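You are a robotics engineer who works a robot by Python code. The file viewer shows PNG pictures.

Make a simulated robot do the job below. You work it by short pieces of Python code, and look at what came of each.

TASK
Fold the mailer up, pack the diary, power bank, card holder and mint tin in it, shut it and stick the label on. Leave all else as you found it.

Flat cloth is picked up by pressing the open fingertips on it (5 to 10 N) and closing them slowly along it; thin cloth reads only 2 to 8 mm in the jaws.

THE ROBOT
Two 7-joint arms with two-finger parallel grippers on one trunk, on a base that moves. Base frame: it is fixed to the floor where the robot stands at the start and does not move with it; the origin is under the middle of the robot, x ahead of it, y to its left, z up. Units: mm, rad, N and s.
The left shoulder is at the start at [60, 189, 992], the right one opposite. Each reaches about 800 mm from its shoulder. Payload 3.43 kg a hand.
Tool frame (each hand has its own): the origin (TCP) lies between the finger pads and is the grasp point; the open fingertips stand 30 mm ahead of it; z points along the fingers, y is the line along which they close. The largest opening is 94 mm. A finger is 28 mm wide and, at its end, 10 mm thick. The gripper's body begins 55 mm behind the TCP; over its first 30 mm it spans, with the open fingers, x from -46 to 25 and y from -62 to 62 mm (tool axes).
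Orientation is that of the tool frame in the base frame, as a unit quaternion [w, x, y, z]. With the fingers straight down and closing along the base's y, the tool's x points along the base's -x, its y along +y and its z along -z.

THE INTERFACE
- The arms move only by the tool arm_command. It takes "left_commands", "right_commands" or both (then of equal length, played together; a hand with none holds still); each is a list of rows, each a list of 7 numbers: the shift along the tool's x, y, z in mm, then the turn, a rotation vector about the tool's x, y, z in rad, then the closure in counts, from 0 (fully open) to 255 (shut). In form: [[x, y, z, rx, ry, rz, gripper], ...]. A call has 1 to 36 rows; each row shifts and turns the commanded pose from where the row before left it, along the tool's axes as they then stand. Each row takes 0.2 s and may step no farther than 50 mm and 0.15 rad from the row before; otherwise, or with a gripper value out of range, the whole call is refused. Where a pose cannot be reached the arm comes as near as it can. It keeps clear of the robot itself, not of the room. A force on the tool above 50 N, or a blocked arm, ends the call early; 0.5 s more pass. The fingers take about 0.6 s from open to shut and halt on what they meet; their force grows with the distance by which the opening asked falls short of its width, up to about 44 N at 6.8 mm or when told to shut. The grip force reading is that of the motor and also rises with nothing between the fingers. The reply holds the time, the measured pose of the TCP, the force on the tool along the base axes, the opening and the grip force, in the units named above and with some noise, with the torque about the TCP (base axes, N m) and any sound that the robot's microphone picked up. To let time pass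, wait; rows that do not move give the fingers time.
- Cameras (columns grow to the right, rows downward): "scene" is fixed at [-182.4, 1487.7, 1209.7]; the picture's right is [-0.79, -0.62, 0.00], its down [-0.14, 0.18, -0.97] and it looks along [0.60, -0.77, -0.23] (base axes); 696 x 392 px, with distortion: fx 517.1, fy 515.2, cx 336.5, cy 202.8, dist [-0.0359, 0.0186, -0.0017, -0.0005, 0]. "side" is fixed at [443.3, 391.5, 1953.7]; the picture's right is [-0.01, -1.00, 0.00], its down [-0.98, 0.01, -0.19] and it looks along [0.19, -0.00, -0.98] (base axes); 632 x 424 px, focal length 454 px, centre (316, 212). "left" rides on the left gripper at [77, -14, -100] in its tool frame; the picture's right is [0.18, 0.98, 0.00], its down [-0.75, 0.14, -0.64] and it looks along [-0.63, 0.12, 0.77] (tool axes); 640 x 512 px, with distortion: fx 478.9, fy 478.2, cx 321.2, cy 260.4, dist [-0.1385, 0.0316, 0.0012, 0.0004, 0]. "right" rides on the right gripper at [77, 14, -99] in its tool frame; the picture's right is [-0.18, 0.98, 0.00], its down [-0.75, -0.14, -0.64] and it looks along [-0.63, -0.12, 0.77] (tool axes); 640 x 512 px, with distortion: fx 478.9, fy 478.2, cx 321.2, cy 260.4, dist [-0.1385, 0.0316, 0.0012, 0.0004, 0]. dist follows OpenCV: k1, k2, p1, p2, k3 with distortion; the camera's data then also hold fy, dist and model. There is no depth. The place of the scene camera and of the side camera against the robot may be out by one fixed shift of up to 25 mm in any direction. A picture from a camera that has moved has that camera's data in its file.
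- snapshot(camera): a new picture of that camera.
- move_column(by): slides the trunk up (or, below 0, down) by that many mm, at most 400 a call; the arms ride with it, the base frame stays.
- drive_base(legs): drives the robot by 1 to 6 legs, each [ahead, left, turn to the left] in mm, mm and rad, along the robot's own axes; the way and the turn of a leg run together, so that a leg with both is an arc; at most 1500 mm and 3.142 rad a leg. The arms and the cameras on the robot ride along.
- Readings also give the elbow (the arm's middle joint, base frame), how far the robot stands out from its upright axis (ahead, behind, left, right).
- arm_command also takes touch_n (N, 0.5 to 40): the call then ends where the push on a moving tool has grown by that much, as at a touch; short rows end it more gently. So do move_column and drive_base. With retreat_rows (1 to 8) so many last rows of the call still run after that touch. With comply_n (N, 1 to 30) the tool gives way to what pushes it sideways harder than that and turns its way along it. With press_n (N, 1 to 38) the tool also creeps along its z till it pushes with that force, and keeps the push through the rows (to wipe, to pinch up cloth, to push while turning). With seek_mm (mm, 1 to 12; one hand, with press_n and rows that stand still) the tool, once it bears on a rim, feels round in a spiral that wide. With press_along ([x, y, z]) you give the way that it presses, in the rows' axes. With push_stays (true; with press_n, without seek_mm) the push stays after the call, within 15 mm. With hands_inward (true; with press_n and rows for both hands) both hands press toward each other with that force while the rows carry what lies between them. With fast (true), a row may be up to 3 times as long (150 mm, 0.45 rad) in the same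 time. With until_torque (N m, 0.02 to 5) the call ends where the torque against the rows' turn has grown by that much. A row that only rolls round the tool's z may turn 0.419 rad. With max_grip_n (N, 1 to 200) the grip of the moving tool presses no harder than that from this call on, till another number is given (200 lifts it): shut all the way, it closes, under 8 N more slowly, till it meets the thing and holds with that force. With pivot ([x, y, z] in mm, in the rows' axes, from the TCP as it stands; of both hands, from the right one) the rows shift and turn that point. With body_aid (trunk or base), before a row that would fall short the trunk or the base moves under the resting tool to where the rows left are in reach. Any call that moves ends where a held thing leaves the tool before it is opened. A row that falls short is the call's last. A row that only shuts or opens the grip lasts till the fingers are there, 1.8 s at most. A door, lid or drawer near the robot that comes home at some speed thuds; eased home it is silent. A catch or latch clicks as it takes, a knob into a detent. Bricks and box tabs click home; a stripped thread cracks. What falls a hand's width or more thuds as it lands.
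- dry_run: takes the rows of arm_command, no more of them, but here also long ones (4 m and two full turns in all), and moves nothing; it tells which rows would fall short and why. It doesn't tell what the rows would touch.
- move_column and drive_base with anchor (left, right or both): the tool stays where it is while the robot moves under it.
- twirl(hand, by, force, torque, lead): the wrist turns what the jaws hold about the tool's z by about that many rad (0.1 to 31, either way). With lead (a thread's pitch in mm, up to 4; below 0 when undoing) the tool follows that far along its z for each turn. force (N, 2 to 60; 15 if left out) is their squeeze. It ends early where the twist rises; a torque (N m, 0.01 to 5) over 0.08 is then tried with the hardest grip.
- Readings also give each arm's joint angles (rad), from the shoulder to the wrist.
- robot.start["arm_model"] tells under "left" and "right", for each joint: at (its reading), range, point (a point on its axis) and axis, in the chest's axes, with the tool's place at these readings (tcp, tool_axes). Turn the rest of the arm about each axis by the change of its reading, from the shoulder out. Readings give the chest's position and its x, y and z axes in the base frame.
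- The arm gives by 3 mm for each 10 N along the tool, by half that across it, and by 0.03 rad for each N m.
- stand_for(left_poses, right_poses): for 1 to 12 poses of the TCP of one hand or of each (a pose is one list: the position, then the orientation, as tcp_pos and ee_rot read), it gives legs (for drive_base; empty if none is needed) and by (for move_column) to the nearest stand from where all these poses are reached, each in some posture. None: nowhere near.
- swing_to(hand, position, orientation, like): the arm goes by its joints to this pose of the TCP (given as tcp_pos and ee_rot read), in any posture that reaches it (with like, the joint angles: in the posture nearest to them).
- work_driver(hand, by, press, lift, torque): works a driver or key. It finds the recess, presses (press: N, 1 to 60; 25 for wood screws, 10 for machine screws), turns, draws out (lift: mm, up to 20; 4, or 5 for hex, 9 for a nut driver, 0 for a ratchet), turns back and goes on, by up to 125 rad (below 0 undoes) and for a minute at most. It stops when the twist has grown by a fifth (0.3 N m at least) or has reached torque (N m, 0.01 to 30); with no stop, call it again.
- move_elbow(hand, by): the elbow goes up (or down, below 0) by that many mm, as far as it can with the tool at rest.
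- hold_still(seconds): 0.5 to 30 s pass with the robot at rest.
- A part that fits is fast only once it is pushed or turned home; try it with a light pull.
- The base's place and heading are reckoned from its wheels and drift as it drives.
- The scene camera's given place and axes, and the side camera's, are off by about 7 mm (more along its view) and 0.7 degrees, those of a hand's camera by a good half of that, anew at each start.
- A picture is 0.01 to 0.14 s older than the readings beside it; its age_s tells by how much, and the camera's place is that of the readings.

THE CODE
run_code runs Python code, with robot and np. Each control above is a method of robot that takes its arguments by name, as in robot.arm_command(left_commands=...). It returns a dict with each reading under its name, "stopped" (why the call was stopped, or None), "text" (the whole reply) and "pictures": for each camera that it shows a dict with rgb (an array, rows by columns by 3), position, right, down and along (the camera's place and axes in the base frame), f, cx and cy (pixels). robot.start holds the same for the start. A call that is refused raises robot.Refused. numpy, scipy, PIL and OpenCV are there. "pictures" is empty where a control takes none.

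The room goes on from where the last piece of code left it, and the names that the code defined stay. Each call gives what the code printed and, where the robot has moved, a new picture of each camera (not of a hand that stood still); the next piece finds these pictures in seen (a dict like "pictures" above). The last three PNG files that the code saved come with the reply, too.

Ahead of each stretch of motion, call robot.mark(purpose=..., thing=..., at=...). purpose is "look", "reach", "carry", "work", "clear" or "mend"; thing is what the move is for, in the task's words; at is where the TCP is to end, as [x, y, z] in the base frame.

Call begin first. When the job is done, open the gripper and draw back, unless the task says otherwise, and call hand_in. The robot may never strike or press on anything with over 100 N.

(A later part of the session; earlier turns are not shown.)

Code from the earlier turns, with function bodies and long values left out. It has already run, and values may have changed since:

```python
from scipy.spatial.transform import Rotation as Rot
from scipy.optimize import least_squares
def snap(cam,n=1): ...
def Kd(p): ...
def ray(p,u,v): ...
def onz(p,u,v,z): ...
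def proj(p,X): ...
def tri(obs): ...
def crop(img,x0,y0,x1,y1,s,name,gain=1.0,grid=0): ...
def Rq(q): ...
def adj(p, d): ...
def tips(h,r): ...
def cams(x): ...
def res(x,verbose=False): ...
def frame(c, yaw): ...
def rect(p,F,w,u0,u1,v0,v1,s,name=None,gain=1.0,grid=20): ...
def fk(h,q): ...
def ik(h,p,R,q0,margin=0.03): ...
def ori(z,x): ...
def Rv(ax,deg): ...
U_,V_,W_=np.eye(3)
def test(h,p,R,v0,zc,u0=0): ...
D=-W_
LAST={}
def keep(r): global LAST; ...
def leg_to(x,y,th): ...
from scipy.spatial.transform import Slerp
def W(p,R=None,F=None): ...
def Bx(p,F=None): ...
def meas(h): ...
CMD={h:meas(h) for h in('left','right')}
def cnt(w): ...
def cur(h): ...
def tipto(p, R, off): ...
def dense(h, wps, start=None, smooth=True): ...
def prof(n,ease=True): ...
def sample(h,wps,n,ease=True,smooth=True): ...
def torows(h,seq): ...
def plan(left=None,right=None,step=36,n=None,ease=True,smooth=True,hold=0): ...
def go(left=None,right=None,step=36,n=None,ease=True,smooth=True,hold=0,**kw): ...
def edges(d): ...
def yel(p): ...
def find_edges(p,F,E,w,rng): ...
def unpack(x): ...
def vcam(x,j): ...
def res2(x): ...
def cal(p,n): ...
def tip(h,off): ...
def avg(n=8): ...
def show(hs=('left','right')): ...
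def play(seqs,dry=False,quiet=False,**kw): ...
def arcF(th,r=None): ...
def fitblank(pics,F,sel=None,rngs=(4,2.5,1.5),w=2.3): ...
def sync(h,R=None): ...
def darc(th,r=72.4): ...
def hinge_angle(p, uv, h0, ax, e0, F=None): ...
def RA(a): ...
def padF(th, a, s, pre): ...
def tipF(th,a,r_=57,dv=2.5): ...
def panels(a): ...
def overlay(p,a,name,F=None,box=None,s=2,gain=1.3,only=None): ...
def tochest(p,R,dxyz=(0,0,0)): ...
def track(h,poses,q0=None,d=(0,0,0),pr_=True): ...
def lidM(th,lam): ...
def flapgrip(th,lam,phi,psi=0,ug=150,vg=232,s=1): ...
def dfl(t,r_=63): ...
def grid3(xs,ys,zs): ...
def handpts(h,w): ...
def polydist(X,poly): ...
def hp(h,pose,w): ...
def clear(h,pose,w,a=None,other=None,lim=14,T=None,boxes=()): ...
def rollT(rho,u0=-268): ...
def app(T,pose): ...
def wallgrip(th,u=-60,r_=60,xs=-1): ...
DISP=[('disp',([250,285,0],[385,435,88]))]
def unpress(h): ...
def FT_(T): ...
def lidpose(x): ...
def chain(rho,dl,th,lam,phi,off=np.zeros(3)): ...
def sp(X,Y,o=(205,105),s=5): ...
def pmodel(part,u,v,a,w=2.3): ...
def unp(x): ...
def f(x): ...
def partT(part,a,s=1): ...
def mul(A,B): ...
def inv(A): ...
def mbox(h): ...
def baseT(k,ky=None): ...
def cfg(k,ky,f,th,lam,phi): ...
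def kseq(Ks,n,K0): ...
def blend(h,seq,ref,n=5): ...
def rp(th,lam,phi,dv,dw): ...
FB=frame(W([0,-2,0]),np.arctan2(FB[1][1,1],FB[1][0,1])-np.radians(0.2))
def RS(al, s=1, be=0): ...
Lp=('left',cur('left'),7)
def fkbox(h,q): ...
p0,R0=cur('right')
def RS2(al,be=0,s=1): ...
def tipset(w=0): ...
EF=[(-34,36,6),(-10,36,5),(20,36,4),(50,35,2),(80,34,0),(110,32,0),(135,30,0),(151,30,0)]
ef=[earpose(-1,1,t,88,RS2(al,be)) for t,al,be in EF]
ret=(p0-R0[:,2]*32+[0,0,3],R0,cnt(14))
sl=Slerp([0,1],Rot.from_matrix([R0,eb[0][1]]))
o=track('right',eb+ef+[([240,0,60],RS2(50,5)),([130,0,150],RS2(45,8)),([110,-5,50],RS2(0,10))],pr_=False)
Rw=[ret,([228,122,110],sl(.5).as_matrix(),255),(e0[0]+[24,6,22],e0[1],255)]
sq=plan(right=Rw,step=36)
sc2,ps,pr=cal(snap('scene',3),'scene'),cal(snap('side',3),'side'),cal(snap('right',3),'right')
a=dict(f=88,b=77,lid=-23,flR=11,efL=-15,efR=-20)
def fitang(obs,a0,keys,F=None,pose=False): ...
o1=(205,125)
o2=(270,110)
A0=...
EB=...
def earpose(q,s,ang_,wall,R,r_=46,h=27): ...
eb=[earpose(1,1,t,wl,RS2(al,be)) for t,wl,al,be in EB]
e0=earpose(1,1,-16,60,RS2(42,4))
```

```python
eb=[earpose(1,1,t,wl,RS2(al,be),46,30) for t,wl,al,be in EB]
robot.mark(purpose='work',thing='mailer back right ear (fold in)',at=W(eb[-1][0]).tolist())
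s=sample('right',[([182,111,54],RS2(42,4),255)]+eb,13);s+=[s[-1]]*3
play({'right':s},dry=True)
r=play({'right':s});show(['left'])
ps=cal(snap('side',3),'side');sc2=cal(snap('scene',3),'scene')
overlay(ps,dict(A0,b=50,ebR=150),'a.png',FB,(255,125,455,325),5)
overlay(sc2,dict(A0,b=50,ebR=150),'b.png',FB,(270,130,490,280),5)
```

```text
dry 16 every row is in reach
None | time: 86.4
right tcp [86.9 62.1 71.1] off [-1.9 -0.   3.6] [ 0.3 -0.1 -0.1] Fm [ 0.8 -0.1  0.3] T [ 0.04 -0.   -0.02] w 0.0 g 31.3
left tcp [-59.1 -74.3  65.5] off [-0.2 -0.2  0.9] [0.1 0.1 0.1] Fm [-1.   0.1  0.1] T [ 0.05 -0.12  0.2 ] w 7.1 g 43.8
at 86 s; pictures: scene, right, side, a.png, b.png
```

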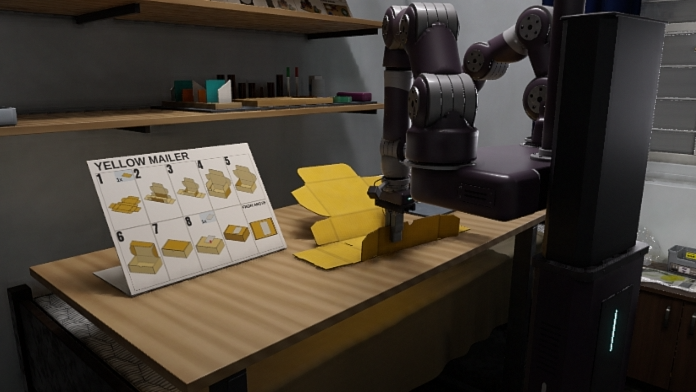

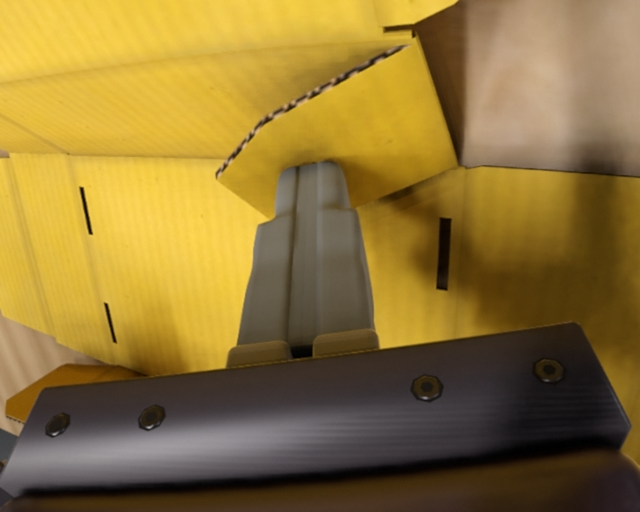

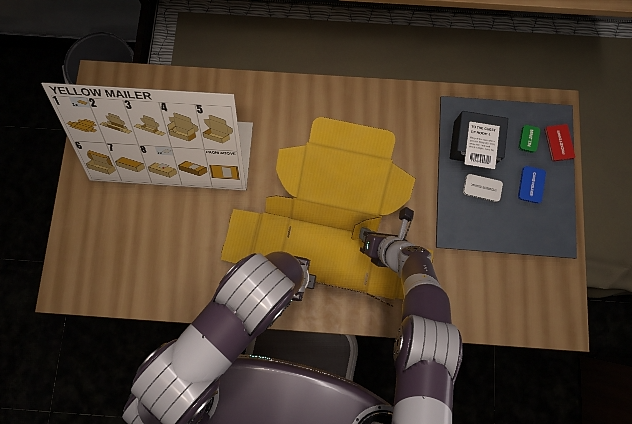

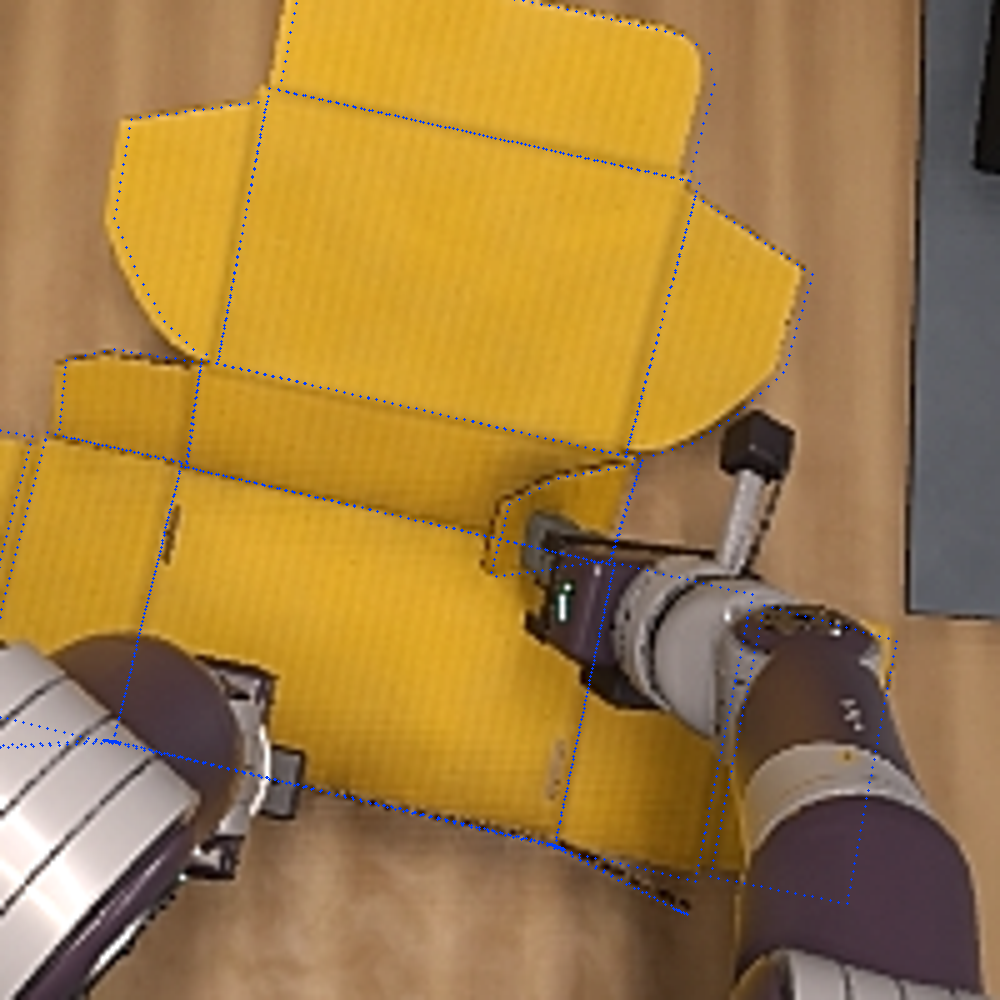

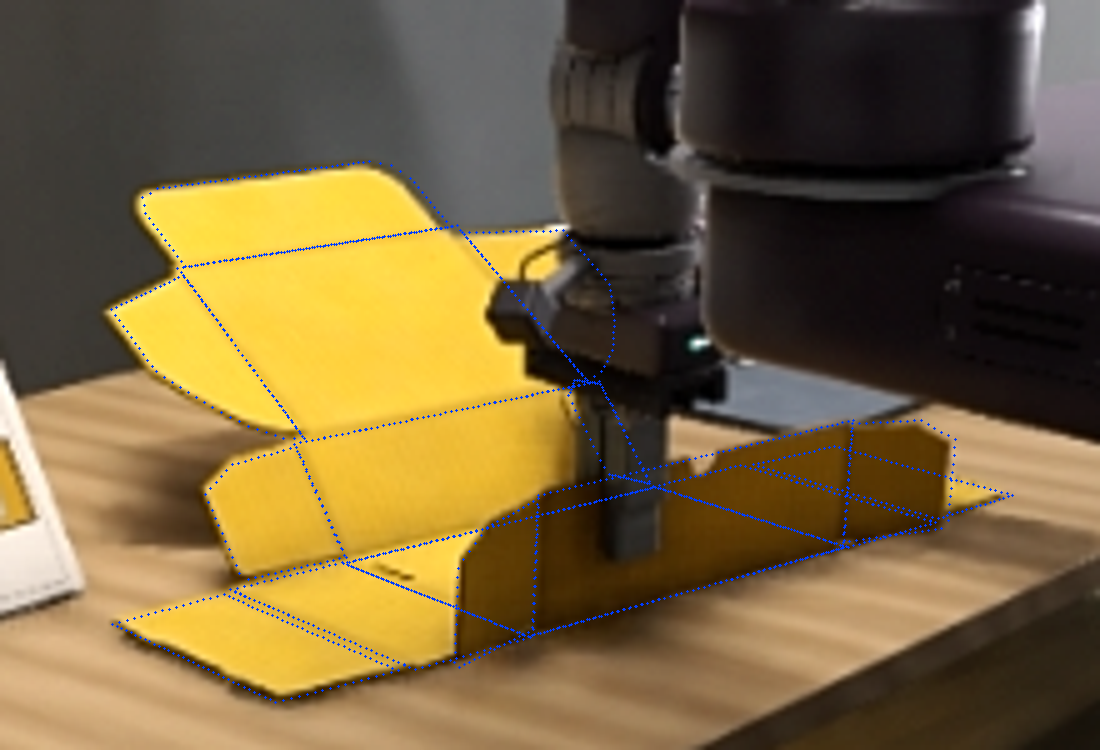

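```python
bk=[earpose(1,1,t,wl,RS2(al,be),46,h) for t,wl,al,be,h in[(135,53,25,17,31),(110,57,22,13,36),(85,58,18,9,46),(70,58,14,6,62)]]
hov=(np.array([122,50,135.]),RS2(0,2),cnt(46))
robot.mark(purpose='reach',thing='mailer back right ear',at=W([113,50,75]).tolist())
sq=plan(right=bk+[(bk[-1][0]+[-4,4,22],RS2(8,4),cnt(10)),hov],step=30)
for i,p in enumerate(sq['right']): print(i,p[0].round(),clear('right',p,94*(1-p[2]/255),dict(A0,ebR=80),Lp,lim=8))
play(sq,dry=True)
r=play(sq);print(LAST['right_joint angles'])
ps=cal(snap('side',3),'side');pr=cal(snap('right',3),'right')
overlay(pr,dict(A0,b=58,ebR=80),'a.png',FB,None,2,1.0)
```

```text
0 [95. 56. 73.] ['f+/ebR 5']
1 [109.  49.  80.] ['f+/ebR 0']
2 [129.  50.  88.] ['f+/ebR 0', 'f-/ebR 0']
3 [146.  65.  97.] ['f-/ebR 6']
4 [148.  74. 115.] []
5 [141.  72. 130.] []
6 [129.  59. 134.] []
7 [122.  50. 135.] []
dry 8 right hand would fall short: row 7, 8 (row 7: joint 5 at its end (1 is at the shoulder); short by 17.0 mm and 0.07 rad; another posture of the arm reaches the last pose; with body_aid the robot looks for a place from which the rows are in reach)
None | time: 88.9
right tcp [139.4  70.  132.3] off [17.4 20.  -2.7] [ 1.5  5.7 -0. ] F [0.4 0.4 0. ] T [0.04 0.03 0.01] w 38.0 g 0.0
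[-0.031, 0.635, 0.422, 1.648, -2.878, -0.382, -0.213]
at 89 s; pictures: scene, right, side, a.png
```

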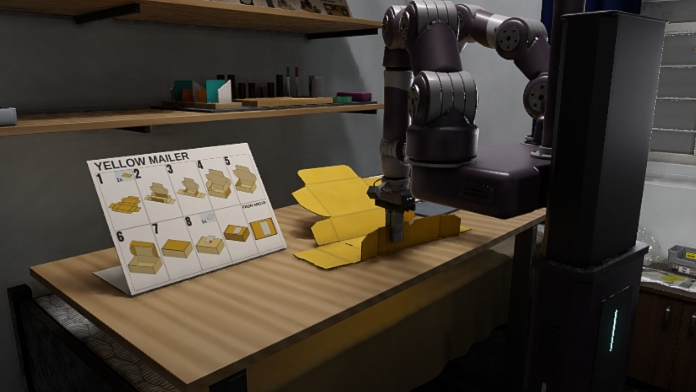

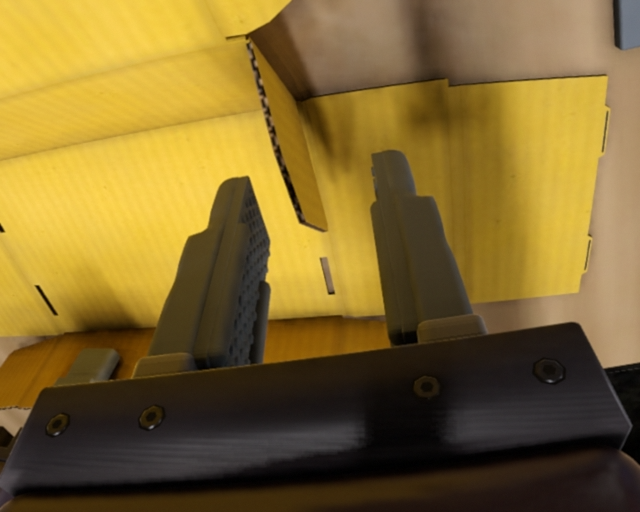

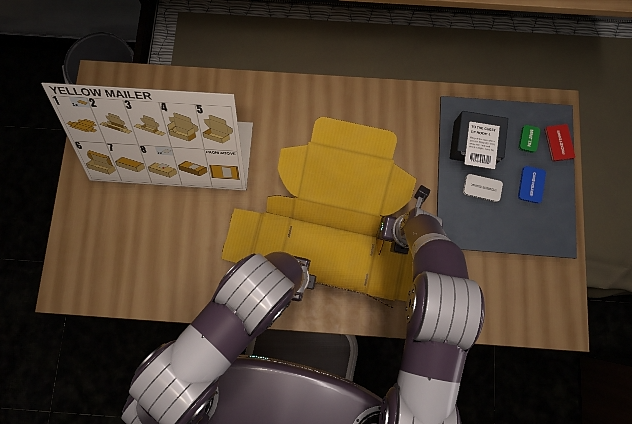

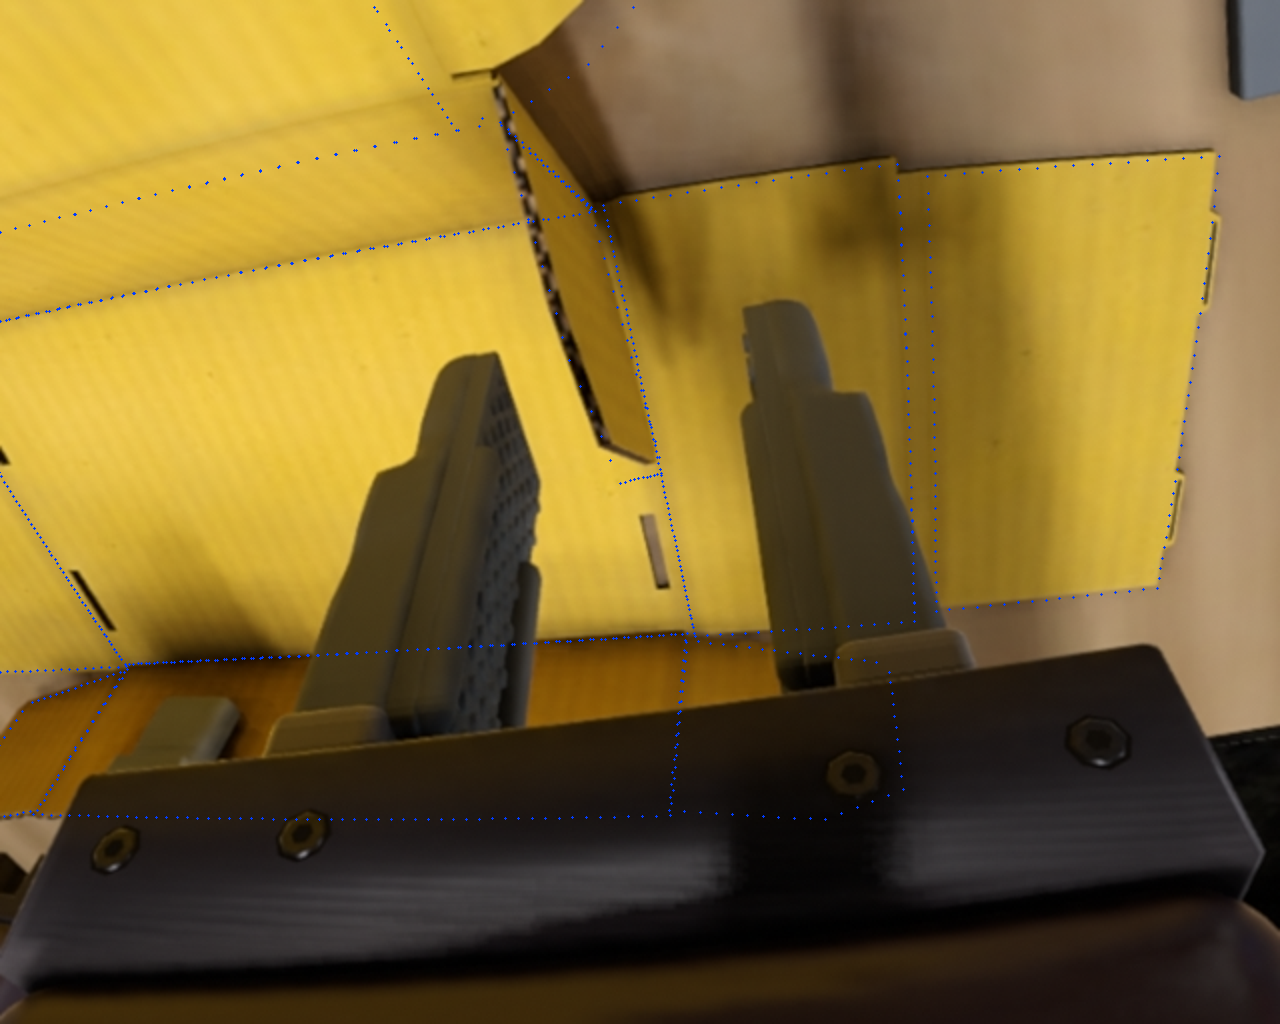

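```python
print(LAST['text'])
A0,_=fitang([(pr,'lid',105,148.5,(227,37)),(pr,'eb',113,144.3,(246,37)),(pr,'eb',182,128,(300,222)),(pr,'eb',182,81,(327,231)),(pr,'o',266,68.3,(607,76)),(pr,'o',266,-68.3,(580,293)),(pr,'base',111.4,-54.2,(334,293.5)),(pr,'base',-106.8,-54.2,(57,314))],dict(A0,b=50,ebR=80),['b','ebR'],pose=True)
def dry(seqs):
    n=len(next(iter(seqs.values())))
    r=robot.dry_run(**{h+'_commands':torows(h,s)[:36] for h,s in seqs.items()});ok='every row is in reach' in r['text']
    if not ok: print('DRY',n,r['text'][:700])
    return ok
def safe(seqs,**kw):
    assert dry(seqs),'falls short'
    return play(seqs,**kw)
def eargrip(wall,be,s=1,r_=44,h=42):
    return pmodel('eb',s*(113+r_),73.6+h,{'b':wall,'ebR':90,'ebL':90},1.15),RS2(0,be)
sync('right')
g0=eargrip(50,22);print(g0[0],eargrip(88,30)[0])
pre=(g0[0]-g0[1][:,2]*62+[3,0,0],g0[1],cnt(40))
sq=plan(right=[pre,(g0[0]+[1,0,0],g0[1],cnt(36))],step=25)
for i,p in enumerate(sq['right']): print(i,p[0].round(),clear('right',p,94*(1-p[2]/255),A0,Lp,lim=9))
print(dry({'right':sq['right']+[eargrip(w,b)+(255,) for w,b in[(60,24),(70,26),(80,28),(88,30)]]}))
```

```text
time: 88.9
left_tcp_pos: [495.1, 465.0, 846.1]
left_ee_rot: [0.025, 0.782, 0.623, -0.002]
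left_force: [-0.4, 0.3, 0.8]
left_wrist_torque: [-0.08, 0.05, 0.0]
left_gripper_width: 7.1
left_grip_force: 43.6
left_joint angles: [-0.504, 0.553, 0.721, 1.826, -0.991, -0.014, -0.077]
left_elbow: [452.4, 504.3, 1319.3]
right_tcp_pos: [592.2, 239.7, 912.8]
right_ee_rot: [-0.046, 0.992, -0.112, 0.036]
right_force: [0.3, -0.5, 0.0]
right_wrist_torque: [0.02, -0.05, 0.01]
right_gripper_width: 38.0
right_grip_force: 0.0
right_joint angles: [-0.031, 0.635, 0.422, 1.648, -2.878, -0.382, -0.213]
right_elbow: [430.4, 253.8, 1349.9]
right hand out of reach, approached as far as the arm can: row 7 (row 7: joint 5 at its end (1 is at the shoulder); short by 16.0 mm and 0.07 rad)
right joints allow a turn about the tool's z of: [3.142, -2.618]
trunk travel left (down, up): [-740.0, 250.0]
robot x, y, heading: [169.9, 496.6, -0.224]
stands out: [567.0, 243.0, 277.0, 258.0]
chest position: [171.1, 497.5, 1171.4]
chest axes: [[0.975, -0.2223, -0.0018], [0.2223, 0.975, 0.0005], [0.0016, -0.0009, 1.0]]
{'b': np.float64(51.4), 'ebR': np.float64(80.1)} [-0.   1.6 -0.2] [-2.7 -0.2  0.3  1.3  0.8 -1.1 -2.6  0.5  3.   0.1 -2.1 -0.3  0.8  0.3
  1.  -2.3 -0.   0.2 -0.1]
[113.          66.89112411  61.60652144] [113.          31.09258247  44.65999259]
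0 [137.  65. 132.] []
1 [132.  57. 132.] []
2 [125.  50. 129.] []
3 [120.  45. 126.] []
4 [117.  44. 121.] []
5 [115.  45. 112.] []
6 [114.  54.  90.] ['f+/ebR 8']
7 [114.  62.  71.] ['f+/ebR 7']
8 [114.  67.  62.] ['f+/ebR 7']
True
at 89 s; pictures: scene, side
```

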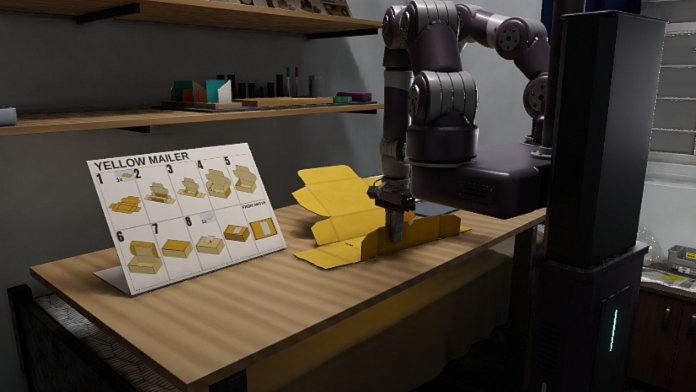

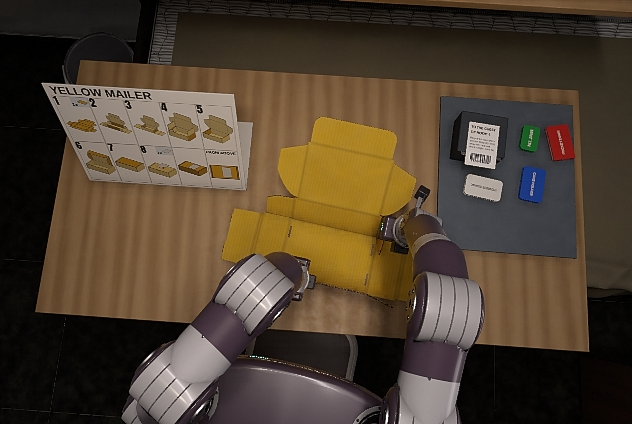

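```python
FB=frame(W([0,1.4,0]),np.arctan2(FB[1][1,1],FB[1][0,1])-np.radians(0.1))
g0=eargrip(51,22);pre=(g0[0]-g0[1][:,2]*62+[3,0,0],g0[1],cnt(42))
r=safe(plan(right=[pre],step=28))
p,R=meas('right');ok=np.linalg.norm(p-CMD['right'][0])<5 and Rot.from_matrix(R@CMD['right'][1].T).magnitude()<.02
print(ok,LAST['right_joint angles'])
if ok:
    r=safe(plan(right=[(g0[0]+[1,0,0],g0[1],cnt(36))],step=25))
    r=play({'right':[(g0[0],g0[1],255)]*2},max_grip_n=8)
```

```text
None | time: 90.4
right tcp [116.2  43.8 117.3] off [ 0.2  1.2 -1.6] [0.  0.1 0.4] F [-0.8 -0.1  0.1] T [-0.01 -0.03 -0.01] w 41.9 g 0.0
True [-0.178, 0.398, 0.784, 1.756, -2.801, 0.19, -0.176]
None | time: 92.0
right tcp [112.2  67.1  60.1] off [-1.8  1.2 -1.4] [-0.1 -0.   0.3] F [-0.5 -0.2  1.1] T [ 0.   -0.02  0.01] w 35.9 g 0.1
None | time: 94.3
right tcp [111.8  67.   60.3] off [-1.2  1.1 -1.2] [0.  0.2 0.3] F [0.4 0.6 0.1] T [ 0.04  0.13 -0.11] w 6.4 g 30.0
at 94 s; pictures: scene, right, side
```

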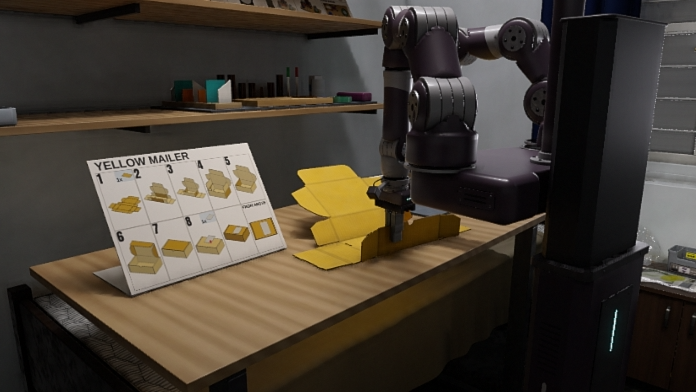

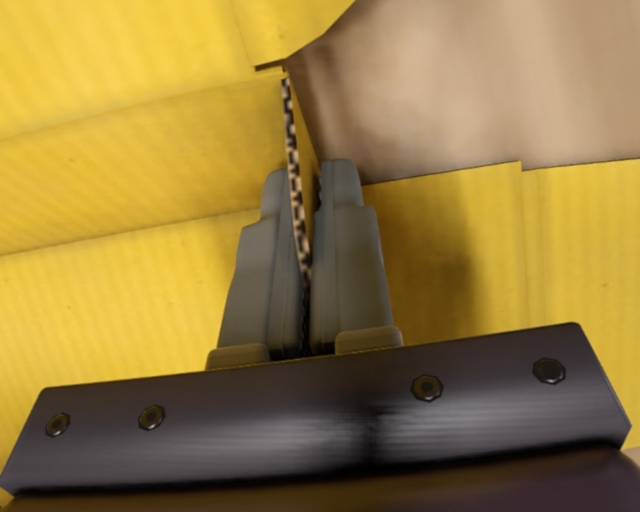

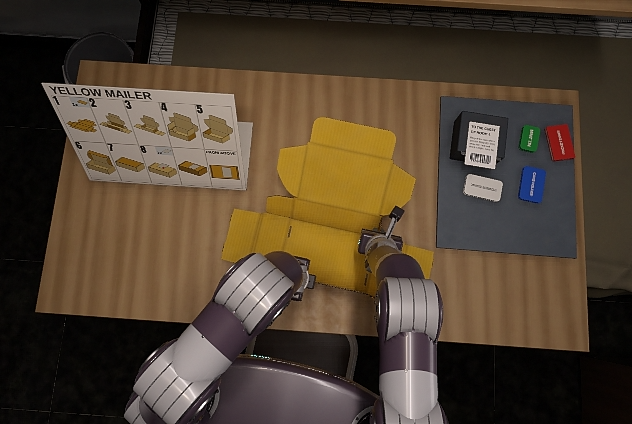

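```python
robot.mark(purpose='work',thing='mailer back wall (hold upright)',at=W(eargrip(90,30)[0]).tolist())
def eg(w,b): p,R=eargrip(w,b);return (p+[1,0,0],R,255)
r=safe({'right':[eg(54,23),eg(60,24),eg(67,25.5),eg(72,26.5)]});show(['left'])
```

```text
None | time: 95.5
right tcp [112.5  47.8  58.1] off [-1.5  3.1  3.4] [1.3 0.3 0. ] F [3.6 7.6 8.4] T [ 0.52  0.12 -0.2 ] w 6.5 g 30.5
left tcp [-60.7 -79.5  64.2] off [-2.  -3.9 -0.4] [-0.5 -0.3 -0.8] F [-2.2 -3.6 -0.2] T [-0.25 -0.28 -0.21] w 7.2 g 44.2
at 96 s; pictures: scene, right, side
```

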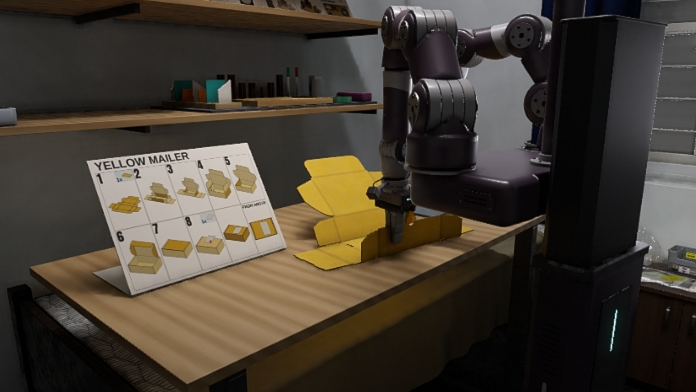

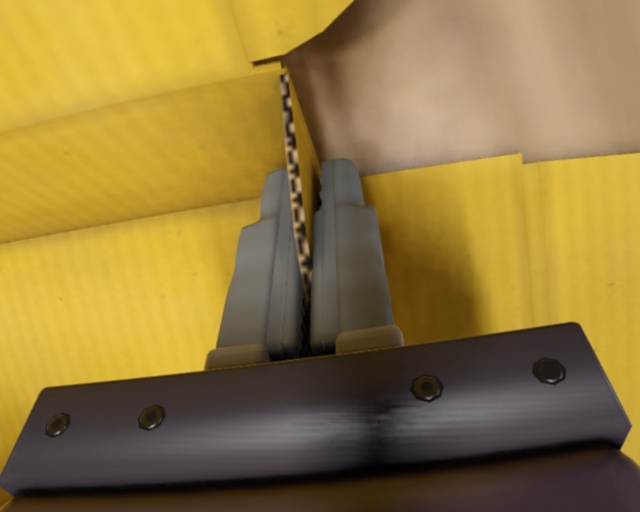

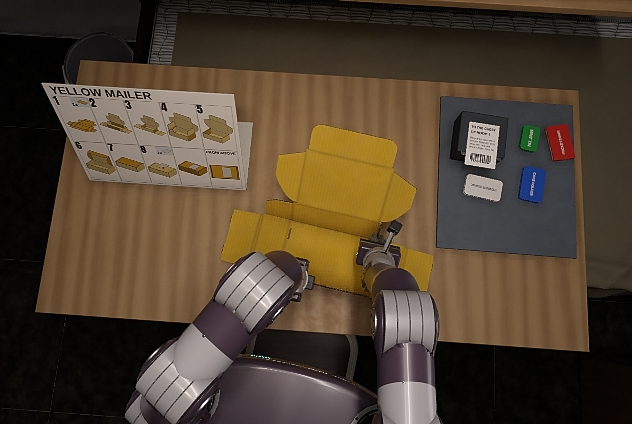

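```python
p0,R0=cur('right')
r=play({'right':[(p0,R0,239)]*3},max_grip_n=200);show(['left'])
pr=cal(snap('right',3),'right')
overlay(pr,dict(A0,b=70,ebR=90),'a.png',FB,None,2,1.0)
```

```text
None | time: 96.3
right tcp [112.4  47.6  58.1] off [-1.6  2.9  3.4] [1.2 0.3 0. ] Fm [3.1 6.7 8.5] T [ 0.48  0.06 -0.2 ] w 6.4 g 29.8
left tcp [-60.8 -79.4  64.2] off [-2.1 -3.8 -0.4] [-0.5 -0.3 -0.8] Fm [-2.9 -4.6  0.1] T [-0.21 -0.26 -0.16] w 7.2 g 43.8
at 96 s; pictures: scene, side, a.png
```

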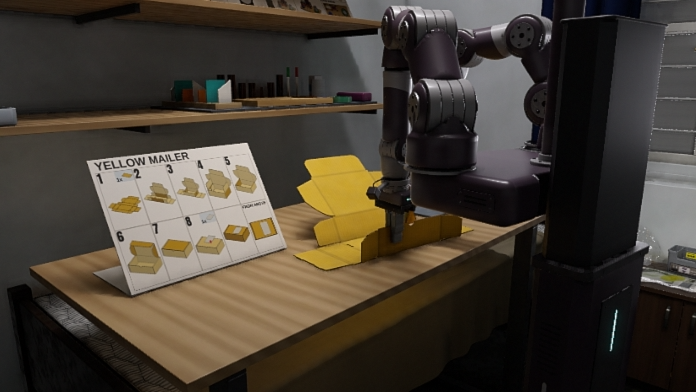

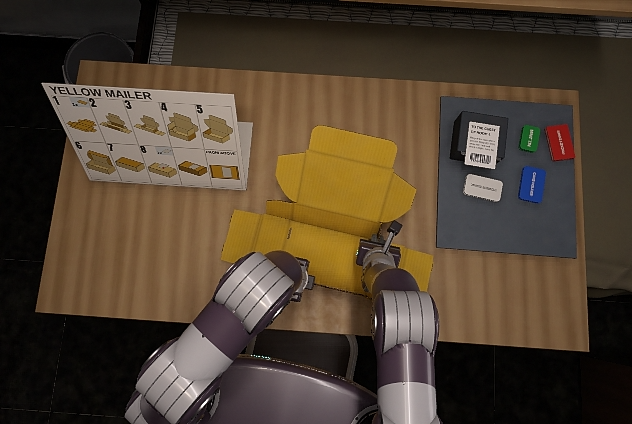

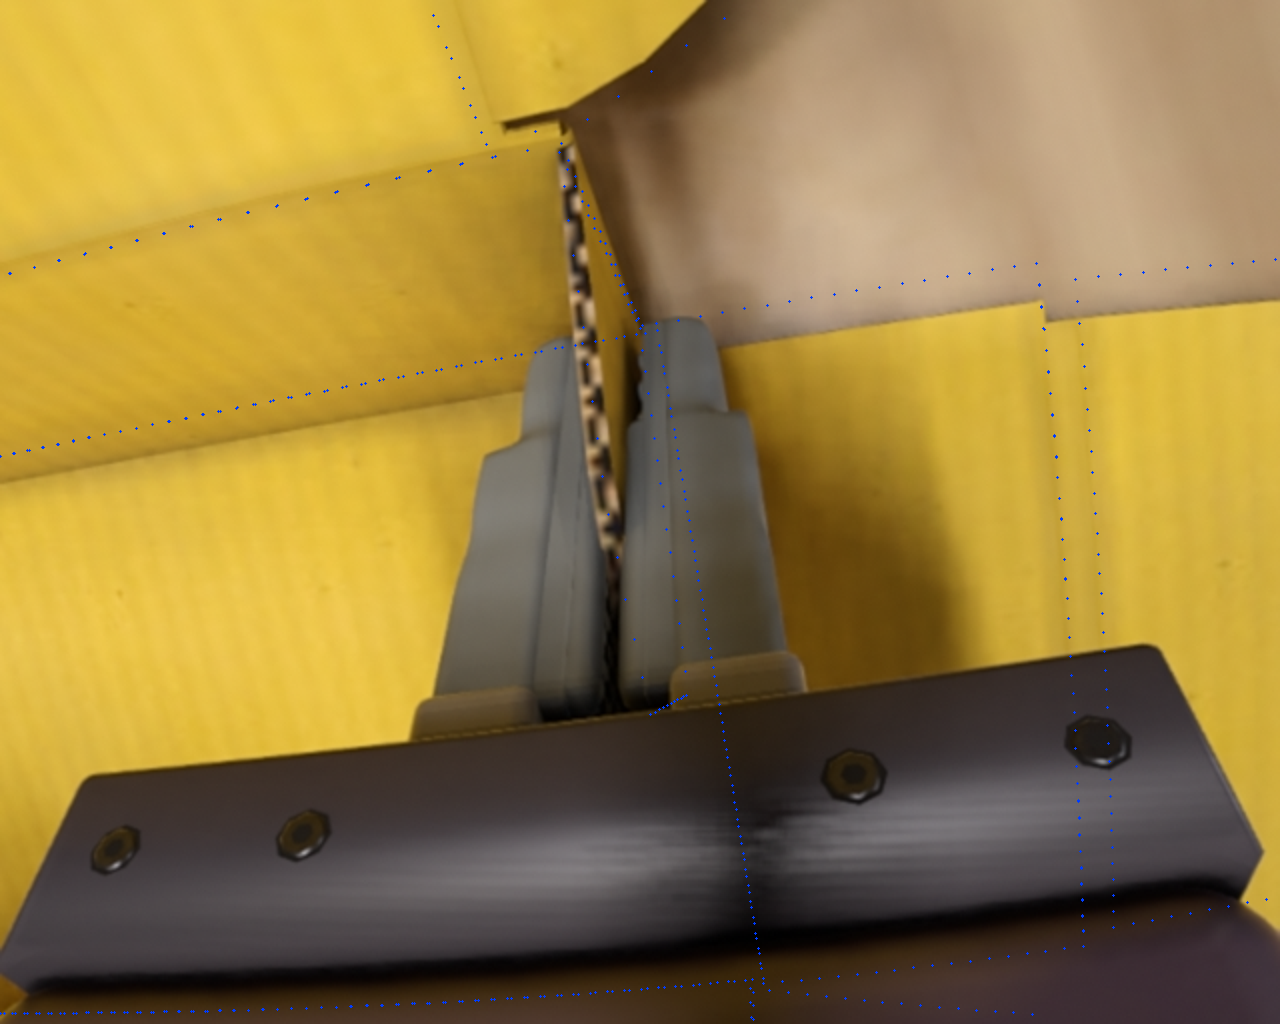

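```python
def eg(w,b,dv,dw): p,R=eargrip(w,b);return (p+[0,dv,dw],R,239)
r=safe({'right':[eg(74,28,-3,-4),eg(79,29.5,-6,-5),eg(84,31,-8,-5),eg(89,32,-8,-5),eg(91,32,-8,-5)]});show(['left'])
pr=cal(snap('right',3),'right');ps=cal(snap('side',3),'side');sc2=cal(snap('scene',3),'scene')
G2=fitblank([ps],frame(W([0,-5,0]),np.arctan2(FB[1][1,1],FB[1][0,1])-.02),lambda E:(np.abs(E[:,1])<72),rngs=(6,3,1.5));print(Bx(G2[0]))
overlay(pr,dict(A0,b=88,ebR=90),'a.png',G2,None,2,1.0)
overlay(sc2,dict(A0,b=88,ebR=90),'b.png',G2,(270,110,490,280),5)
```

```text
None | time: 97.8
right tcp [112.7  22.   41. ] off [-0.3  1.1  3.7] [ 1.7  0.3 -0.4] F [4.5 4.5 8.5] T [ 0.57  0.07 -0.21] w 6.4 g 30.4
left tcp [-60.7 -79.2  64.2] off [-2.  -3.7 -0.4] [-0.4 -0.3 -0.9] F [-2.  -3.8 -0.6] T [-0.22 -0.16 -0.19] w 7.2 g 44.0
edges [34] shift [-1.2 -2.4  0. ] turn 1.03 res 0.33
[-1.19757433 -7.36178384  0.        ]
at 98 s; pictures: scene, right, side, a.png, b.png
```

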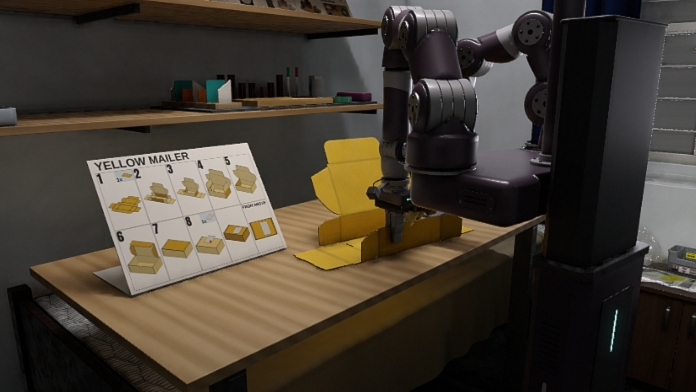

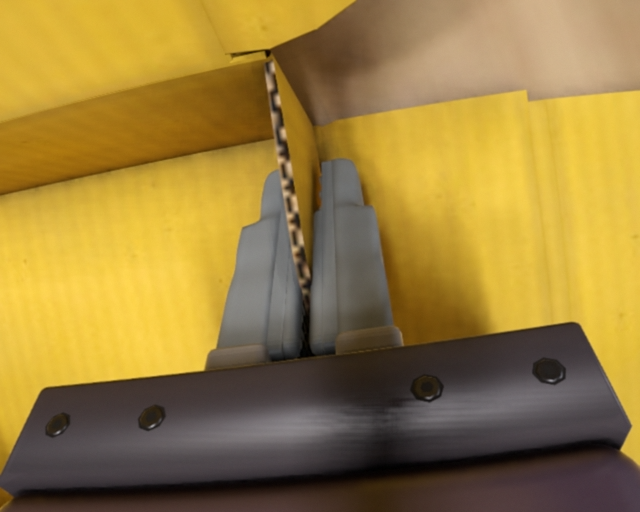

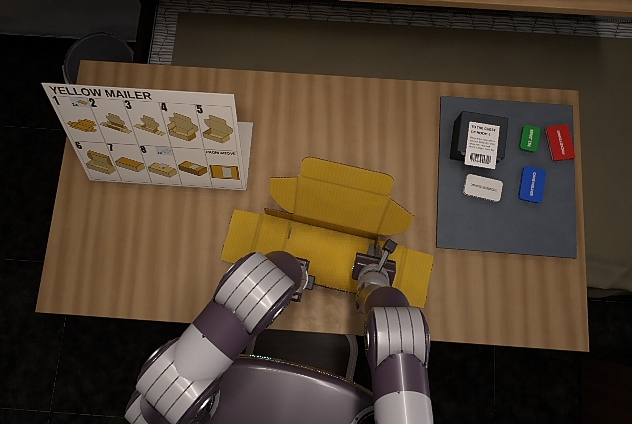

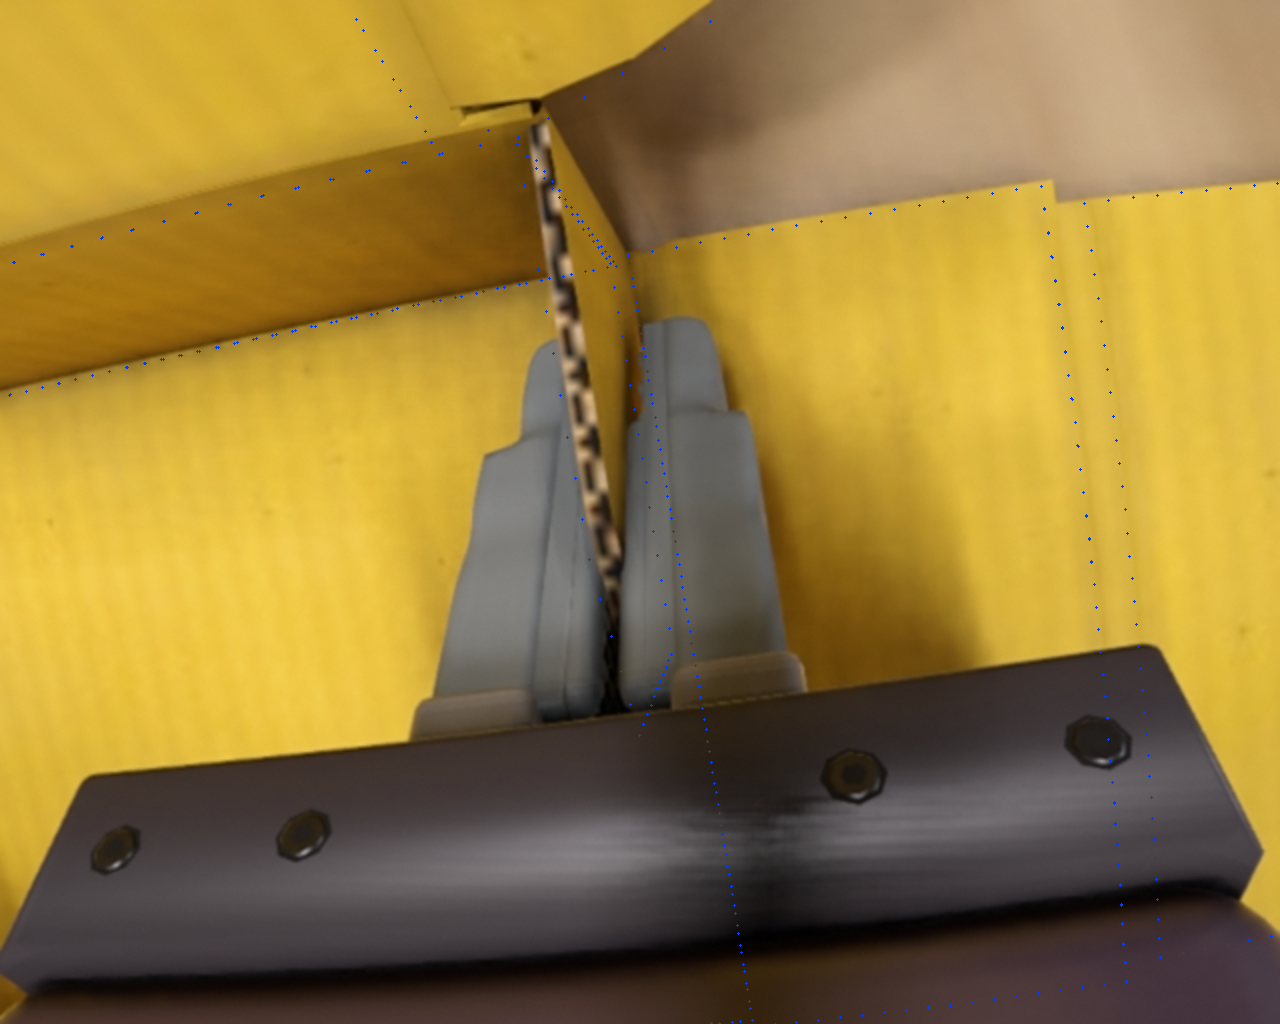

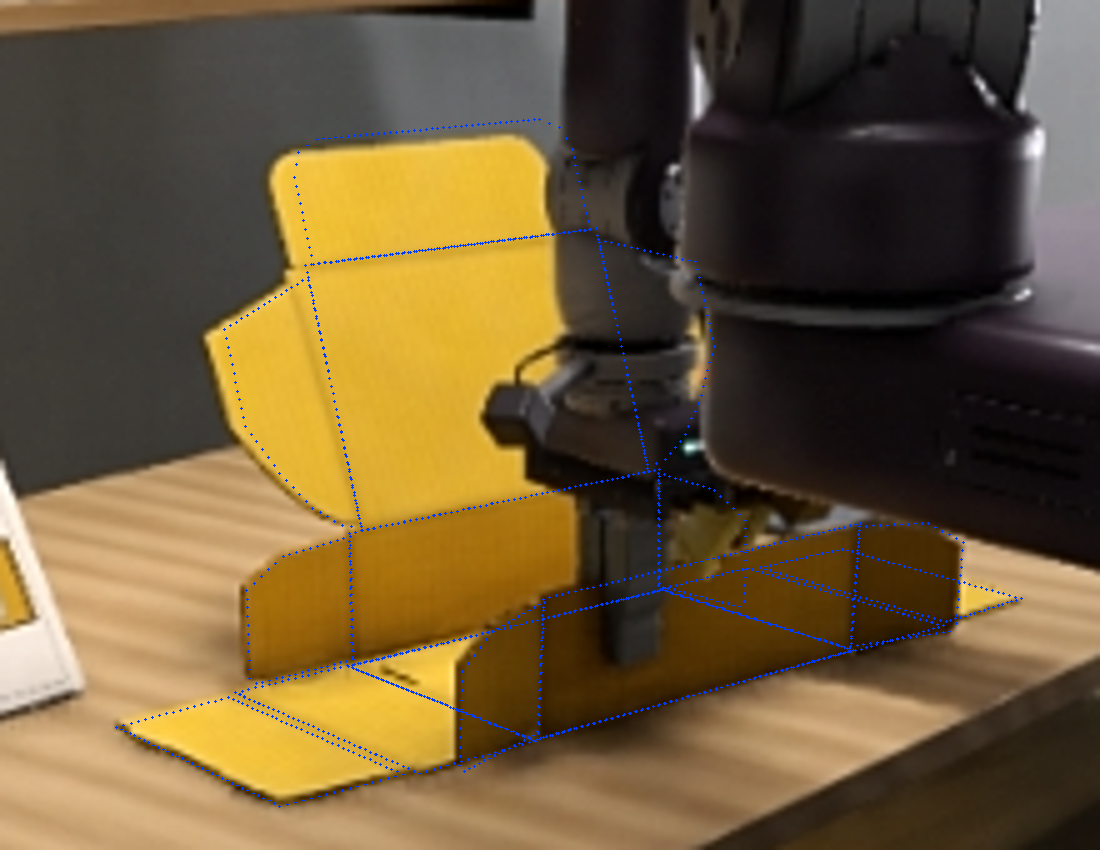

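```python
FB=frame(W([-0.8,-7,0]),np.arctan2(FB[1][1,1],FB[1][0,1])-np.radians(0.15))
A0.update(b=87,lid=-24,ebR=90,f=83)
Rp=('right',mbox('right'),7)
EFL=[(-32,84,34,4),(-10,86,34,4),(18,90,34,4),(48,89,33,4),(78,86,32,4),(108,82,30,4),(132,80,28,4),(146,79,27,4),(152,79,27,4)]
efl=[earpose(-1,-1,t,wl,RS(al,-1,be),48,16) for t,wl,al,be in EFL]
for k,p in zip(EFL,efl): print(k[0],p[0].round(),clear('left',p,0,dict(A0,efL=max(k[0],-16),f=k[1]),Rp,lim=12))
EBL=[(-16,87,42,6),(8,87,42,8),(35,87,40,12),(62,87,38,17),(88,87,35,22),(112,87,32,27),(133,87,30,30),(146,87,29,32),(151,87,29,32)]
ebl=[earpose(1,-1,t,wl,RS(al,-1,be),48,24) for t,wl,al,be in EBL]
for k,p in zip(EBL,ebl): print(k[0],p[0].round(),clear('left',p,0,dict(A0,efL=80,ebL=max(k[0],2)),Rp,lim=12))
o=track('left',efl+ebl+[([-250,0,60],RS(42,-1,10)),([-130,0,150],RS(40,-1,8)),([-110,0,50],RS(0,-1,0))],pr_=False);print([round(e) for q,e in o],[q[4:].round(1).tolist() for q,e in o][::4],LAST['chest position'])
```

```text
-32 [-161. -117.   38.] ['f+/table 6', 'f+/efL 6', 'f-/table 12', 'f-/efL 7']
-10 [-174. -101.   40.] ['f+/table 9', 'f+/efL 0', 'f-/efL 0']
18 [-181.  -76.   42.] ['f+/table 11', 'f+/efL 3', 'f+/oL 10', 'f-/efL 1']
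48 [-174.  -51.   43.] ['f+/table 11', 'f+/efL 7', 'f+/oL 9', 'f-/efL 1']
78 [-151.  -32.   46.] ['f+/efL 9', 'f+/oL 12', 'f-/efL 1']
108 [-126.  -28.   50.] ['f+/efL 9', 'f-/efL 1']
132 [-107.  -32.   51.] ['f+/efL 7', 'f-/efL 1']
146 [-96. -38.  51.] ['f+/efL 5', 'f-/efL 1']
152 [-92. -42.  51.] ['f+/efL 5', 'f-/efL 1']
-16 [-175.  101.   46.] ['f-/ebL 10']
8 [-183.   82.   47.] ['f+/ebL 2', 'f-/ebL 0']
35 [-182.   57.   48.] ['f+/ebL 7', 'f-/ebL 1']
62 [-167.   33.   50.] ['f+/ebL 9', 'f-/ebL 1']
88 [-142.   18.   50.] ['f+/ebL 9', 'f-/ebL 1']
112 [-123.   14.   50.] ['f+/efL 9', 'f+/ebL 8', 'f-/efL 6', 'f-/ebL 1']
133 [-105.   18.   50.] ['f+/efL 6', 'f+/ebL 6', 'f-/efL 6', 'f-/ebL 1', 'body/efL 11']
146 [-95.  23.  49.] ['f+/efL 10', 'f+/ebL 4', 'f-/ebL 1', 'body/efL 7']
151 [-92.  26.  49.] ['f+/efL 12', 'f+/ebL 3', 'f-/ebL 1', 'body/efL 7']
[0, 0, 0, 0, 0, 0, 0, 0, 0, 0, 0, 0, 0, 0, 0, 0, 0, 0, 0, 0, 7] [[-1.2, -0.6, 0.8], [-1.5, -0.6, 1.2], [-1.1, -0.5, 1.2], [-1.5, -0.7, 1.1], [-0.7, -0.9, 0.5], [-2.7, -0.1, 3.0]] [169.2, 497.6, 1158.1]
at 98 s; pictures: none, as the robot has not moved
```

```python
def mir(p,s): return np.array([s*p[0],p[1],p[2]],float)
def sidepose(s,uI,hI,al,w,be,corner,v=0,cam=-1):
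    # inner finger's tip corner (its back: corner=10, its pad: 0) at (uI,hI), outward u positive
    R=RS(al,s,be) if cam<0 else RS2(al,be,s);y=R[:,1]*np.sign(R[0,1]*s)  # y: outward
    return mir([uI,v,hI],s)+y*(w/2+corner)-30*R[:,2],R,cnt(w) if w>0 else 255
def rollin(s,g,al,sd,be,uO=119,v=0,cam=-1):
    g=np.radians(g);uI=109-sd*np.cos(g)-1.15*np.sin(g);hI=74.15-sd*np.sin(g)+1.15*np.cos(g)
    return sidepose(s,uI,hI,al,(uO-uI)/np.cos(np.radians(al)),be,0,v,cam)
def sideA(s,be,cam=-1,v=0): return [sidepose(s,u,h,al,w,be,10,v,cam) for u,h,al,w in[(237,33,42,0),(220,70,42,0),(190,101,41,20),(150,120,40,44),(112,125,38,58),(98,123,37,58)]]
def sideB(s,be,cam=-1,v=0): return [sidepose(s,80,113,35,58,be,10,v,cam),sidepose(s,66,98,31,57,be,10,v,cam)]+[rollin(s,g,al,sd,be,119,v,cam) for g,al,sd in[(0,25,42),(25,19,42),(48,13,45),(66,7,50),(78,3,56),(84,0,62)]]
pl0,Rl0=cur('left')
up=(pl0-Rl0[:,2]*52,Rl0,cnt(22))
for cam,be in((-1,10),(-1,16),(1,12)):
    f_=(lambda al,be:RS(al,-1,be)) if cam<0 else (lambda al,be:RS2(al,be,-1))
    ebl=[earpose(1,-1,t,wl,f_(al,b),48,24) for t,wl,al,b in EBL];efl=[earpose(-1,-1,t,wl,f_(al,b),48,16) for t,wl,al,b in EFL]
    wp=[up,([-190,0,130],f_(25,8),255),([-215,95,80],f_(42,6),255),ebl[0],ebl[3],ebl[-1],([-200,-20,60],f_(34,8),255),efl[0],efl[3],efl[-1],([-200,-20,70],f_(36,8),255),([-310,0,60],f_(42,be),255)]+sideA(-1,be,cam)+sideB(-1,be,cam)
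    print(cam,be,dry({'left':wp}))
    for p in sideA(-1,be,cam)[-1:]+sideB(-1,be,cam)[::2]+[ebl[0],ebl[-1]]: print('  ',p[0].round(),round(94*(1-p[2]/255)),clear('left',p,94*(1-p[2]/255),{k:v for k,v in A0.items()},Rp,lim=14))
```

```text
Traceback (most recent call last):
  File "code67", line 18, in <module>
    print(cam,be,dry({'left':wp}))
                 ~~~^^^^^^^^^^^^^
  File "code61", line 6, in dry
    r=robot.dry_run(**{h+'_commands':torows(h,s)[:36] for h,s in seqs.items()});ok='every row is in reach' in r['text']
                                     ~~~~~~^^^^^
  File "code10", line 38, in torows
    rows.append([float(a) for a in np.r_[R.T@(q-p),Rot.from_matrix(R.T@S).as_rotvec(),round(g)]]);p,R=q,S
                                              ~^~
TypeError: unsupported operand type(s) for -: 'list' and 'list'
at 98 s; pictures: none, as the robot has not moved
```

```python
def torows(h,seq):
    p,R=cur(h);rows=[]
    for q,S,g in seq:
        q=np.array(q,float)
        rows.append([float(a) for a in np.r_[R.T@(q-p),Rot.from_matrix(R.T@S).as_rotvec(),round(g)]]);p,R=q,S
    return rows
for cam,be in((-1,10),(-1,16),(1,12)):
    f_=(lambda al,be:RS(al,-1,be)) if cam<0 else (lambda al,be:RS2(al,be,-1))
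    ebl=[earpose(1,-1,t,wl,f_(al,b),48,24) for t,wl,al,b in EBL];efl=[earpose(-1,-1,t,wl,f_(al,b),48,16) for t,wl,al,b in EFL]
    wp=[up,([-190,0,130],f_(25,8),255),([-215,95,80],f_(42,6),255),ebl[0],ebl[3],ebl[-1],([-200,-20,60],f_(34,8),255),efl[0],efl[3],efl[-1],([-200,-20,70],f_(36,8),255),([-310,0,60],f_(42,be),255)]+sideA(-1,be,cam)+sideB(-1,be,cam)
    print(cam,be,dry({'left':wp}))
    for p in sideA(-1,be,cam)[-1:]+sideB(-1,be,cam)[::2]+[ebl[0],ebl[-1]]: print('  ',p[0].round(),round(94*(1-p[2]/255)),clear('left',p,94*(1-p[2]/255),{k:v for k,v in A0.items()},Rp,lim=14))
```

```text
-1 10 True
   [-147.   -0.  123.] 58 []
   [-129.   -0.  115.] 58 []
   [-106.   -3.   90.] 57 []
   [-105.   -4.   66.] 42 []
   [-109.   -5.   49.] 23 ['f+/oL 13']
   [-175.  101.   46.] 0 ['f+/ebL 12', 'f-/ebL 10']
   [-92.  26.  49.] 0 ['cam/efL 1']
-1 16 True
   [-147.   -0.  123.] 58 []
   [-129.   -1.  115.] 58 []
   [-106.   -4.   90.] 57 []
   [-105.   -7.   65.] 42 []
   [-109.   -8.   48.] 23 ['f+/oL 12']
   [-175.  101.   46.] 0 ['f+/ebL 12', 'f-/ebL 10']
   [-92.  26.  49.] 0 ['cam/efL 1']
1 12 True
   [-147.   -0.  123.] 58 []
   [-129.   -0.  115.] 58 []
   [-106.   -3.   90.] 57 []
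   [-105.   -5.   65.] 42 []
   [-109.   -6.   48.] 23 ['f-/oL 13']
   [-175.  101.   46.] 0 ['f+/ebL 10', 'f-/ebL 12']
   [-92.  26.  49.] 0 []
at 98 s; pictures: scene, side
```

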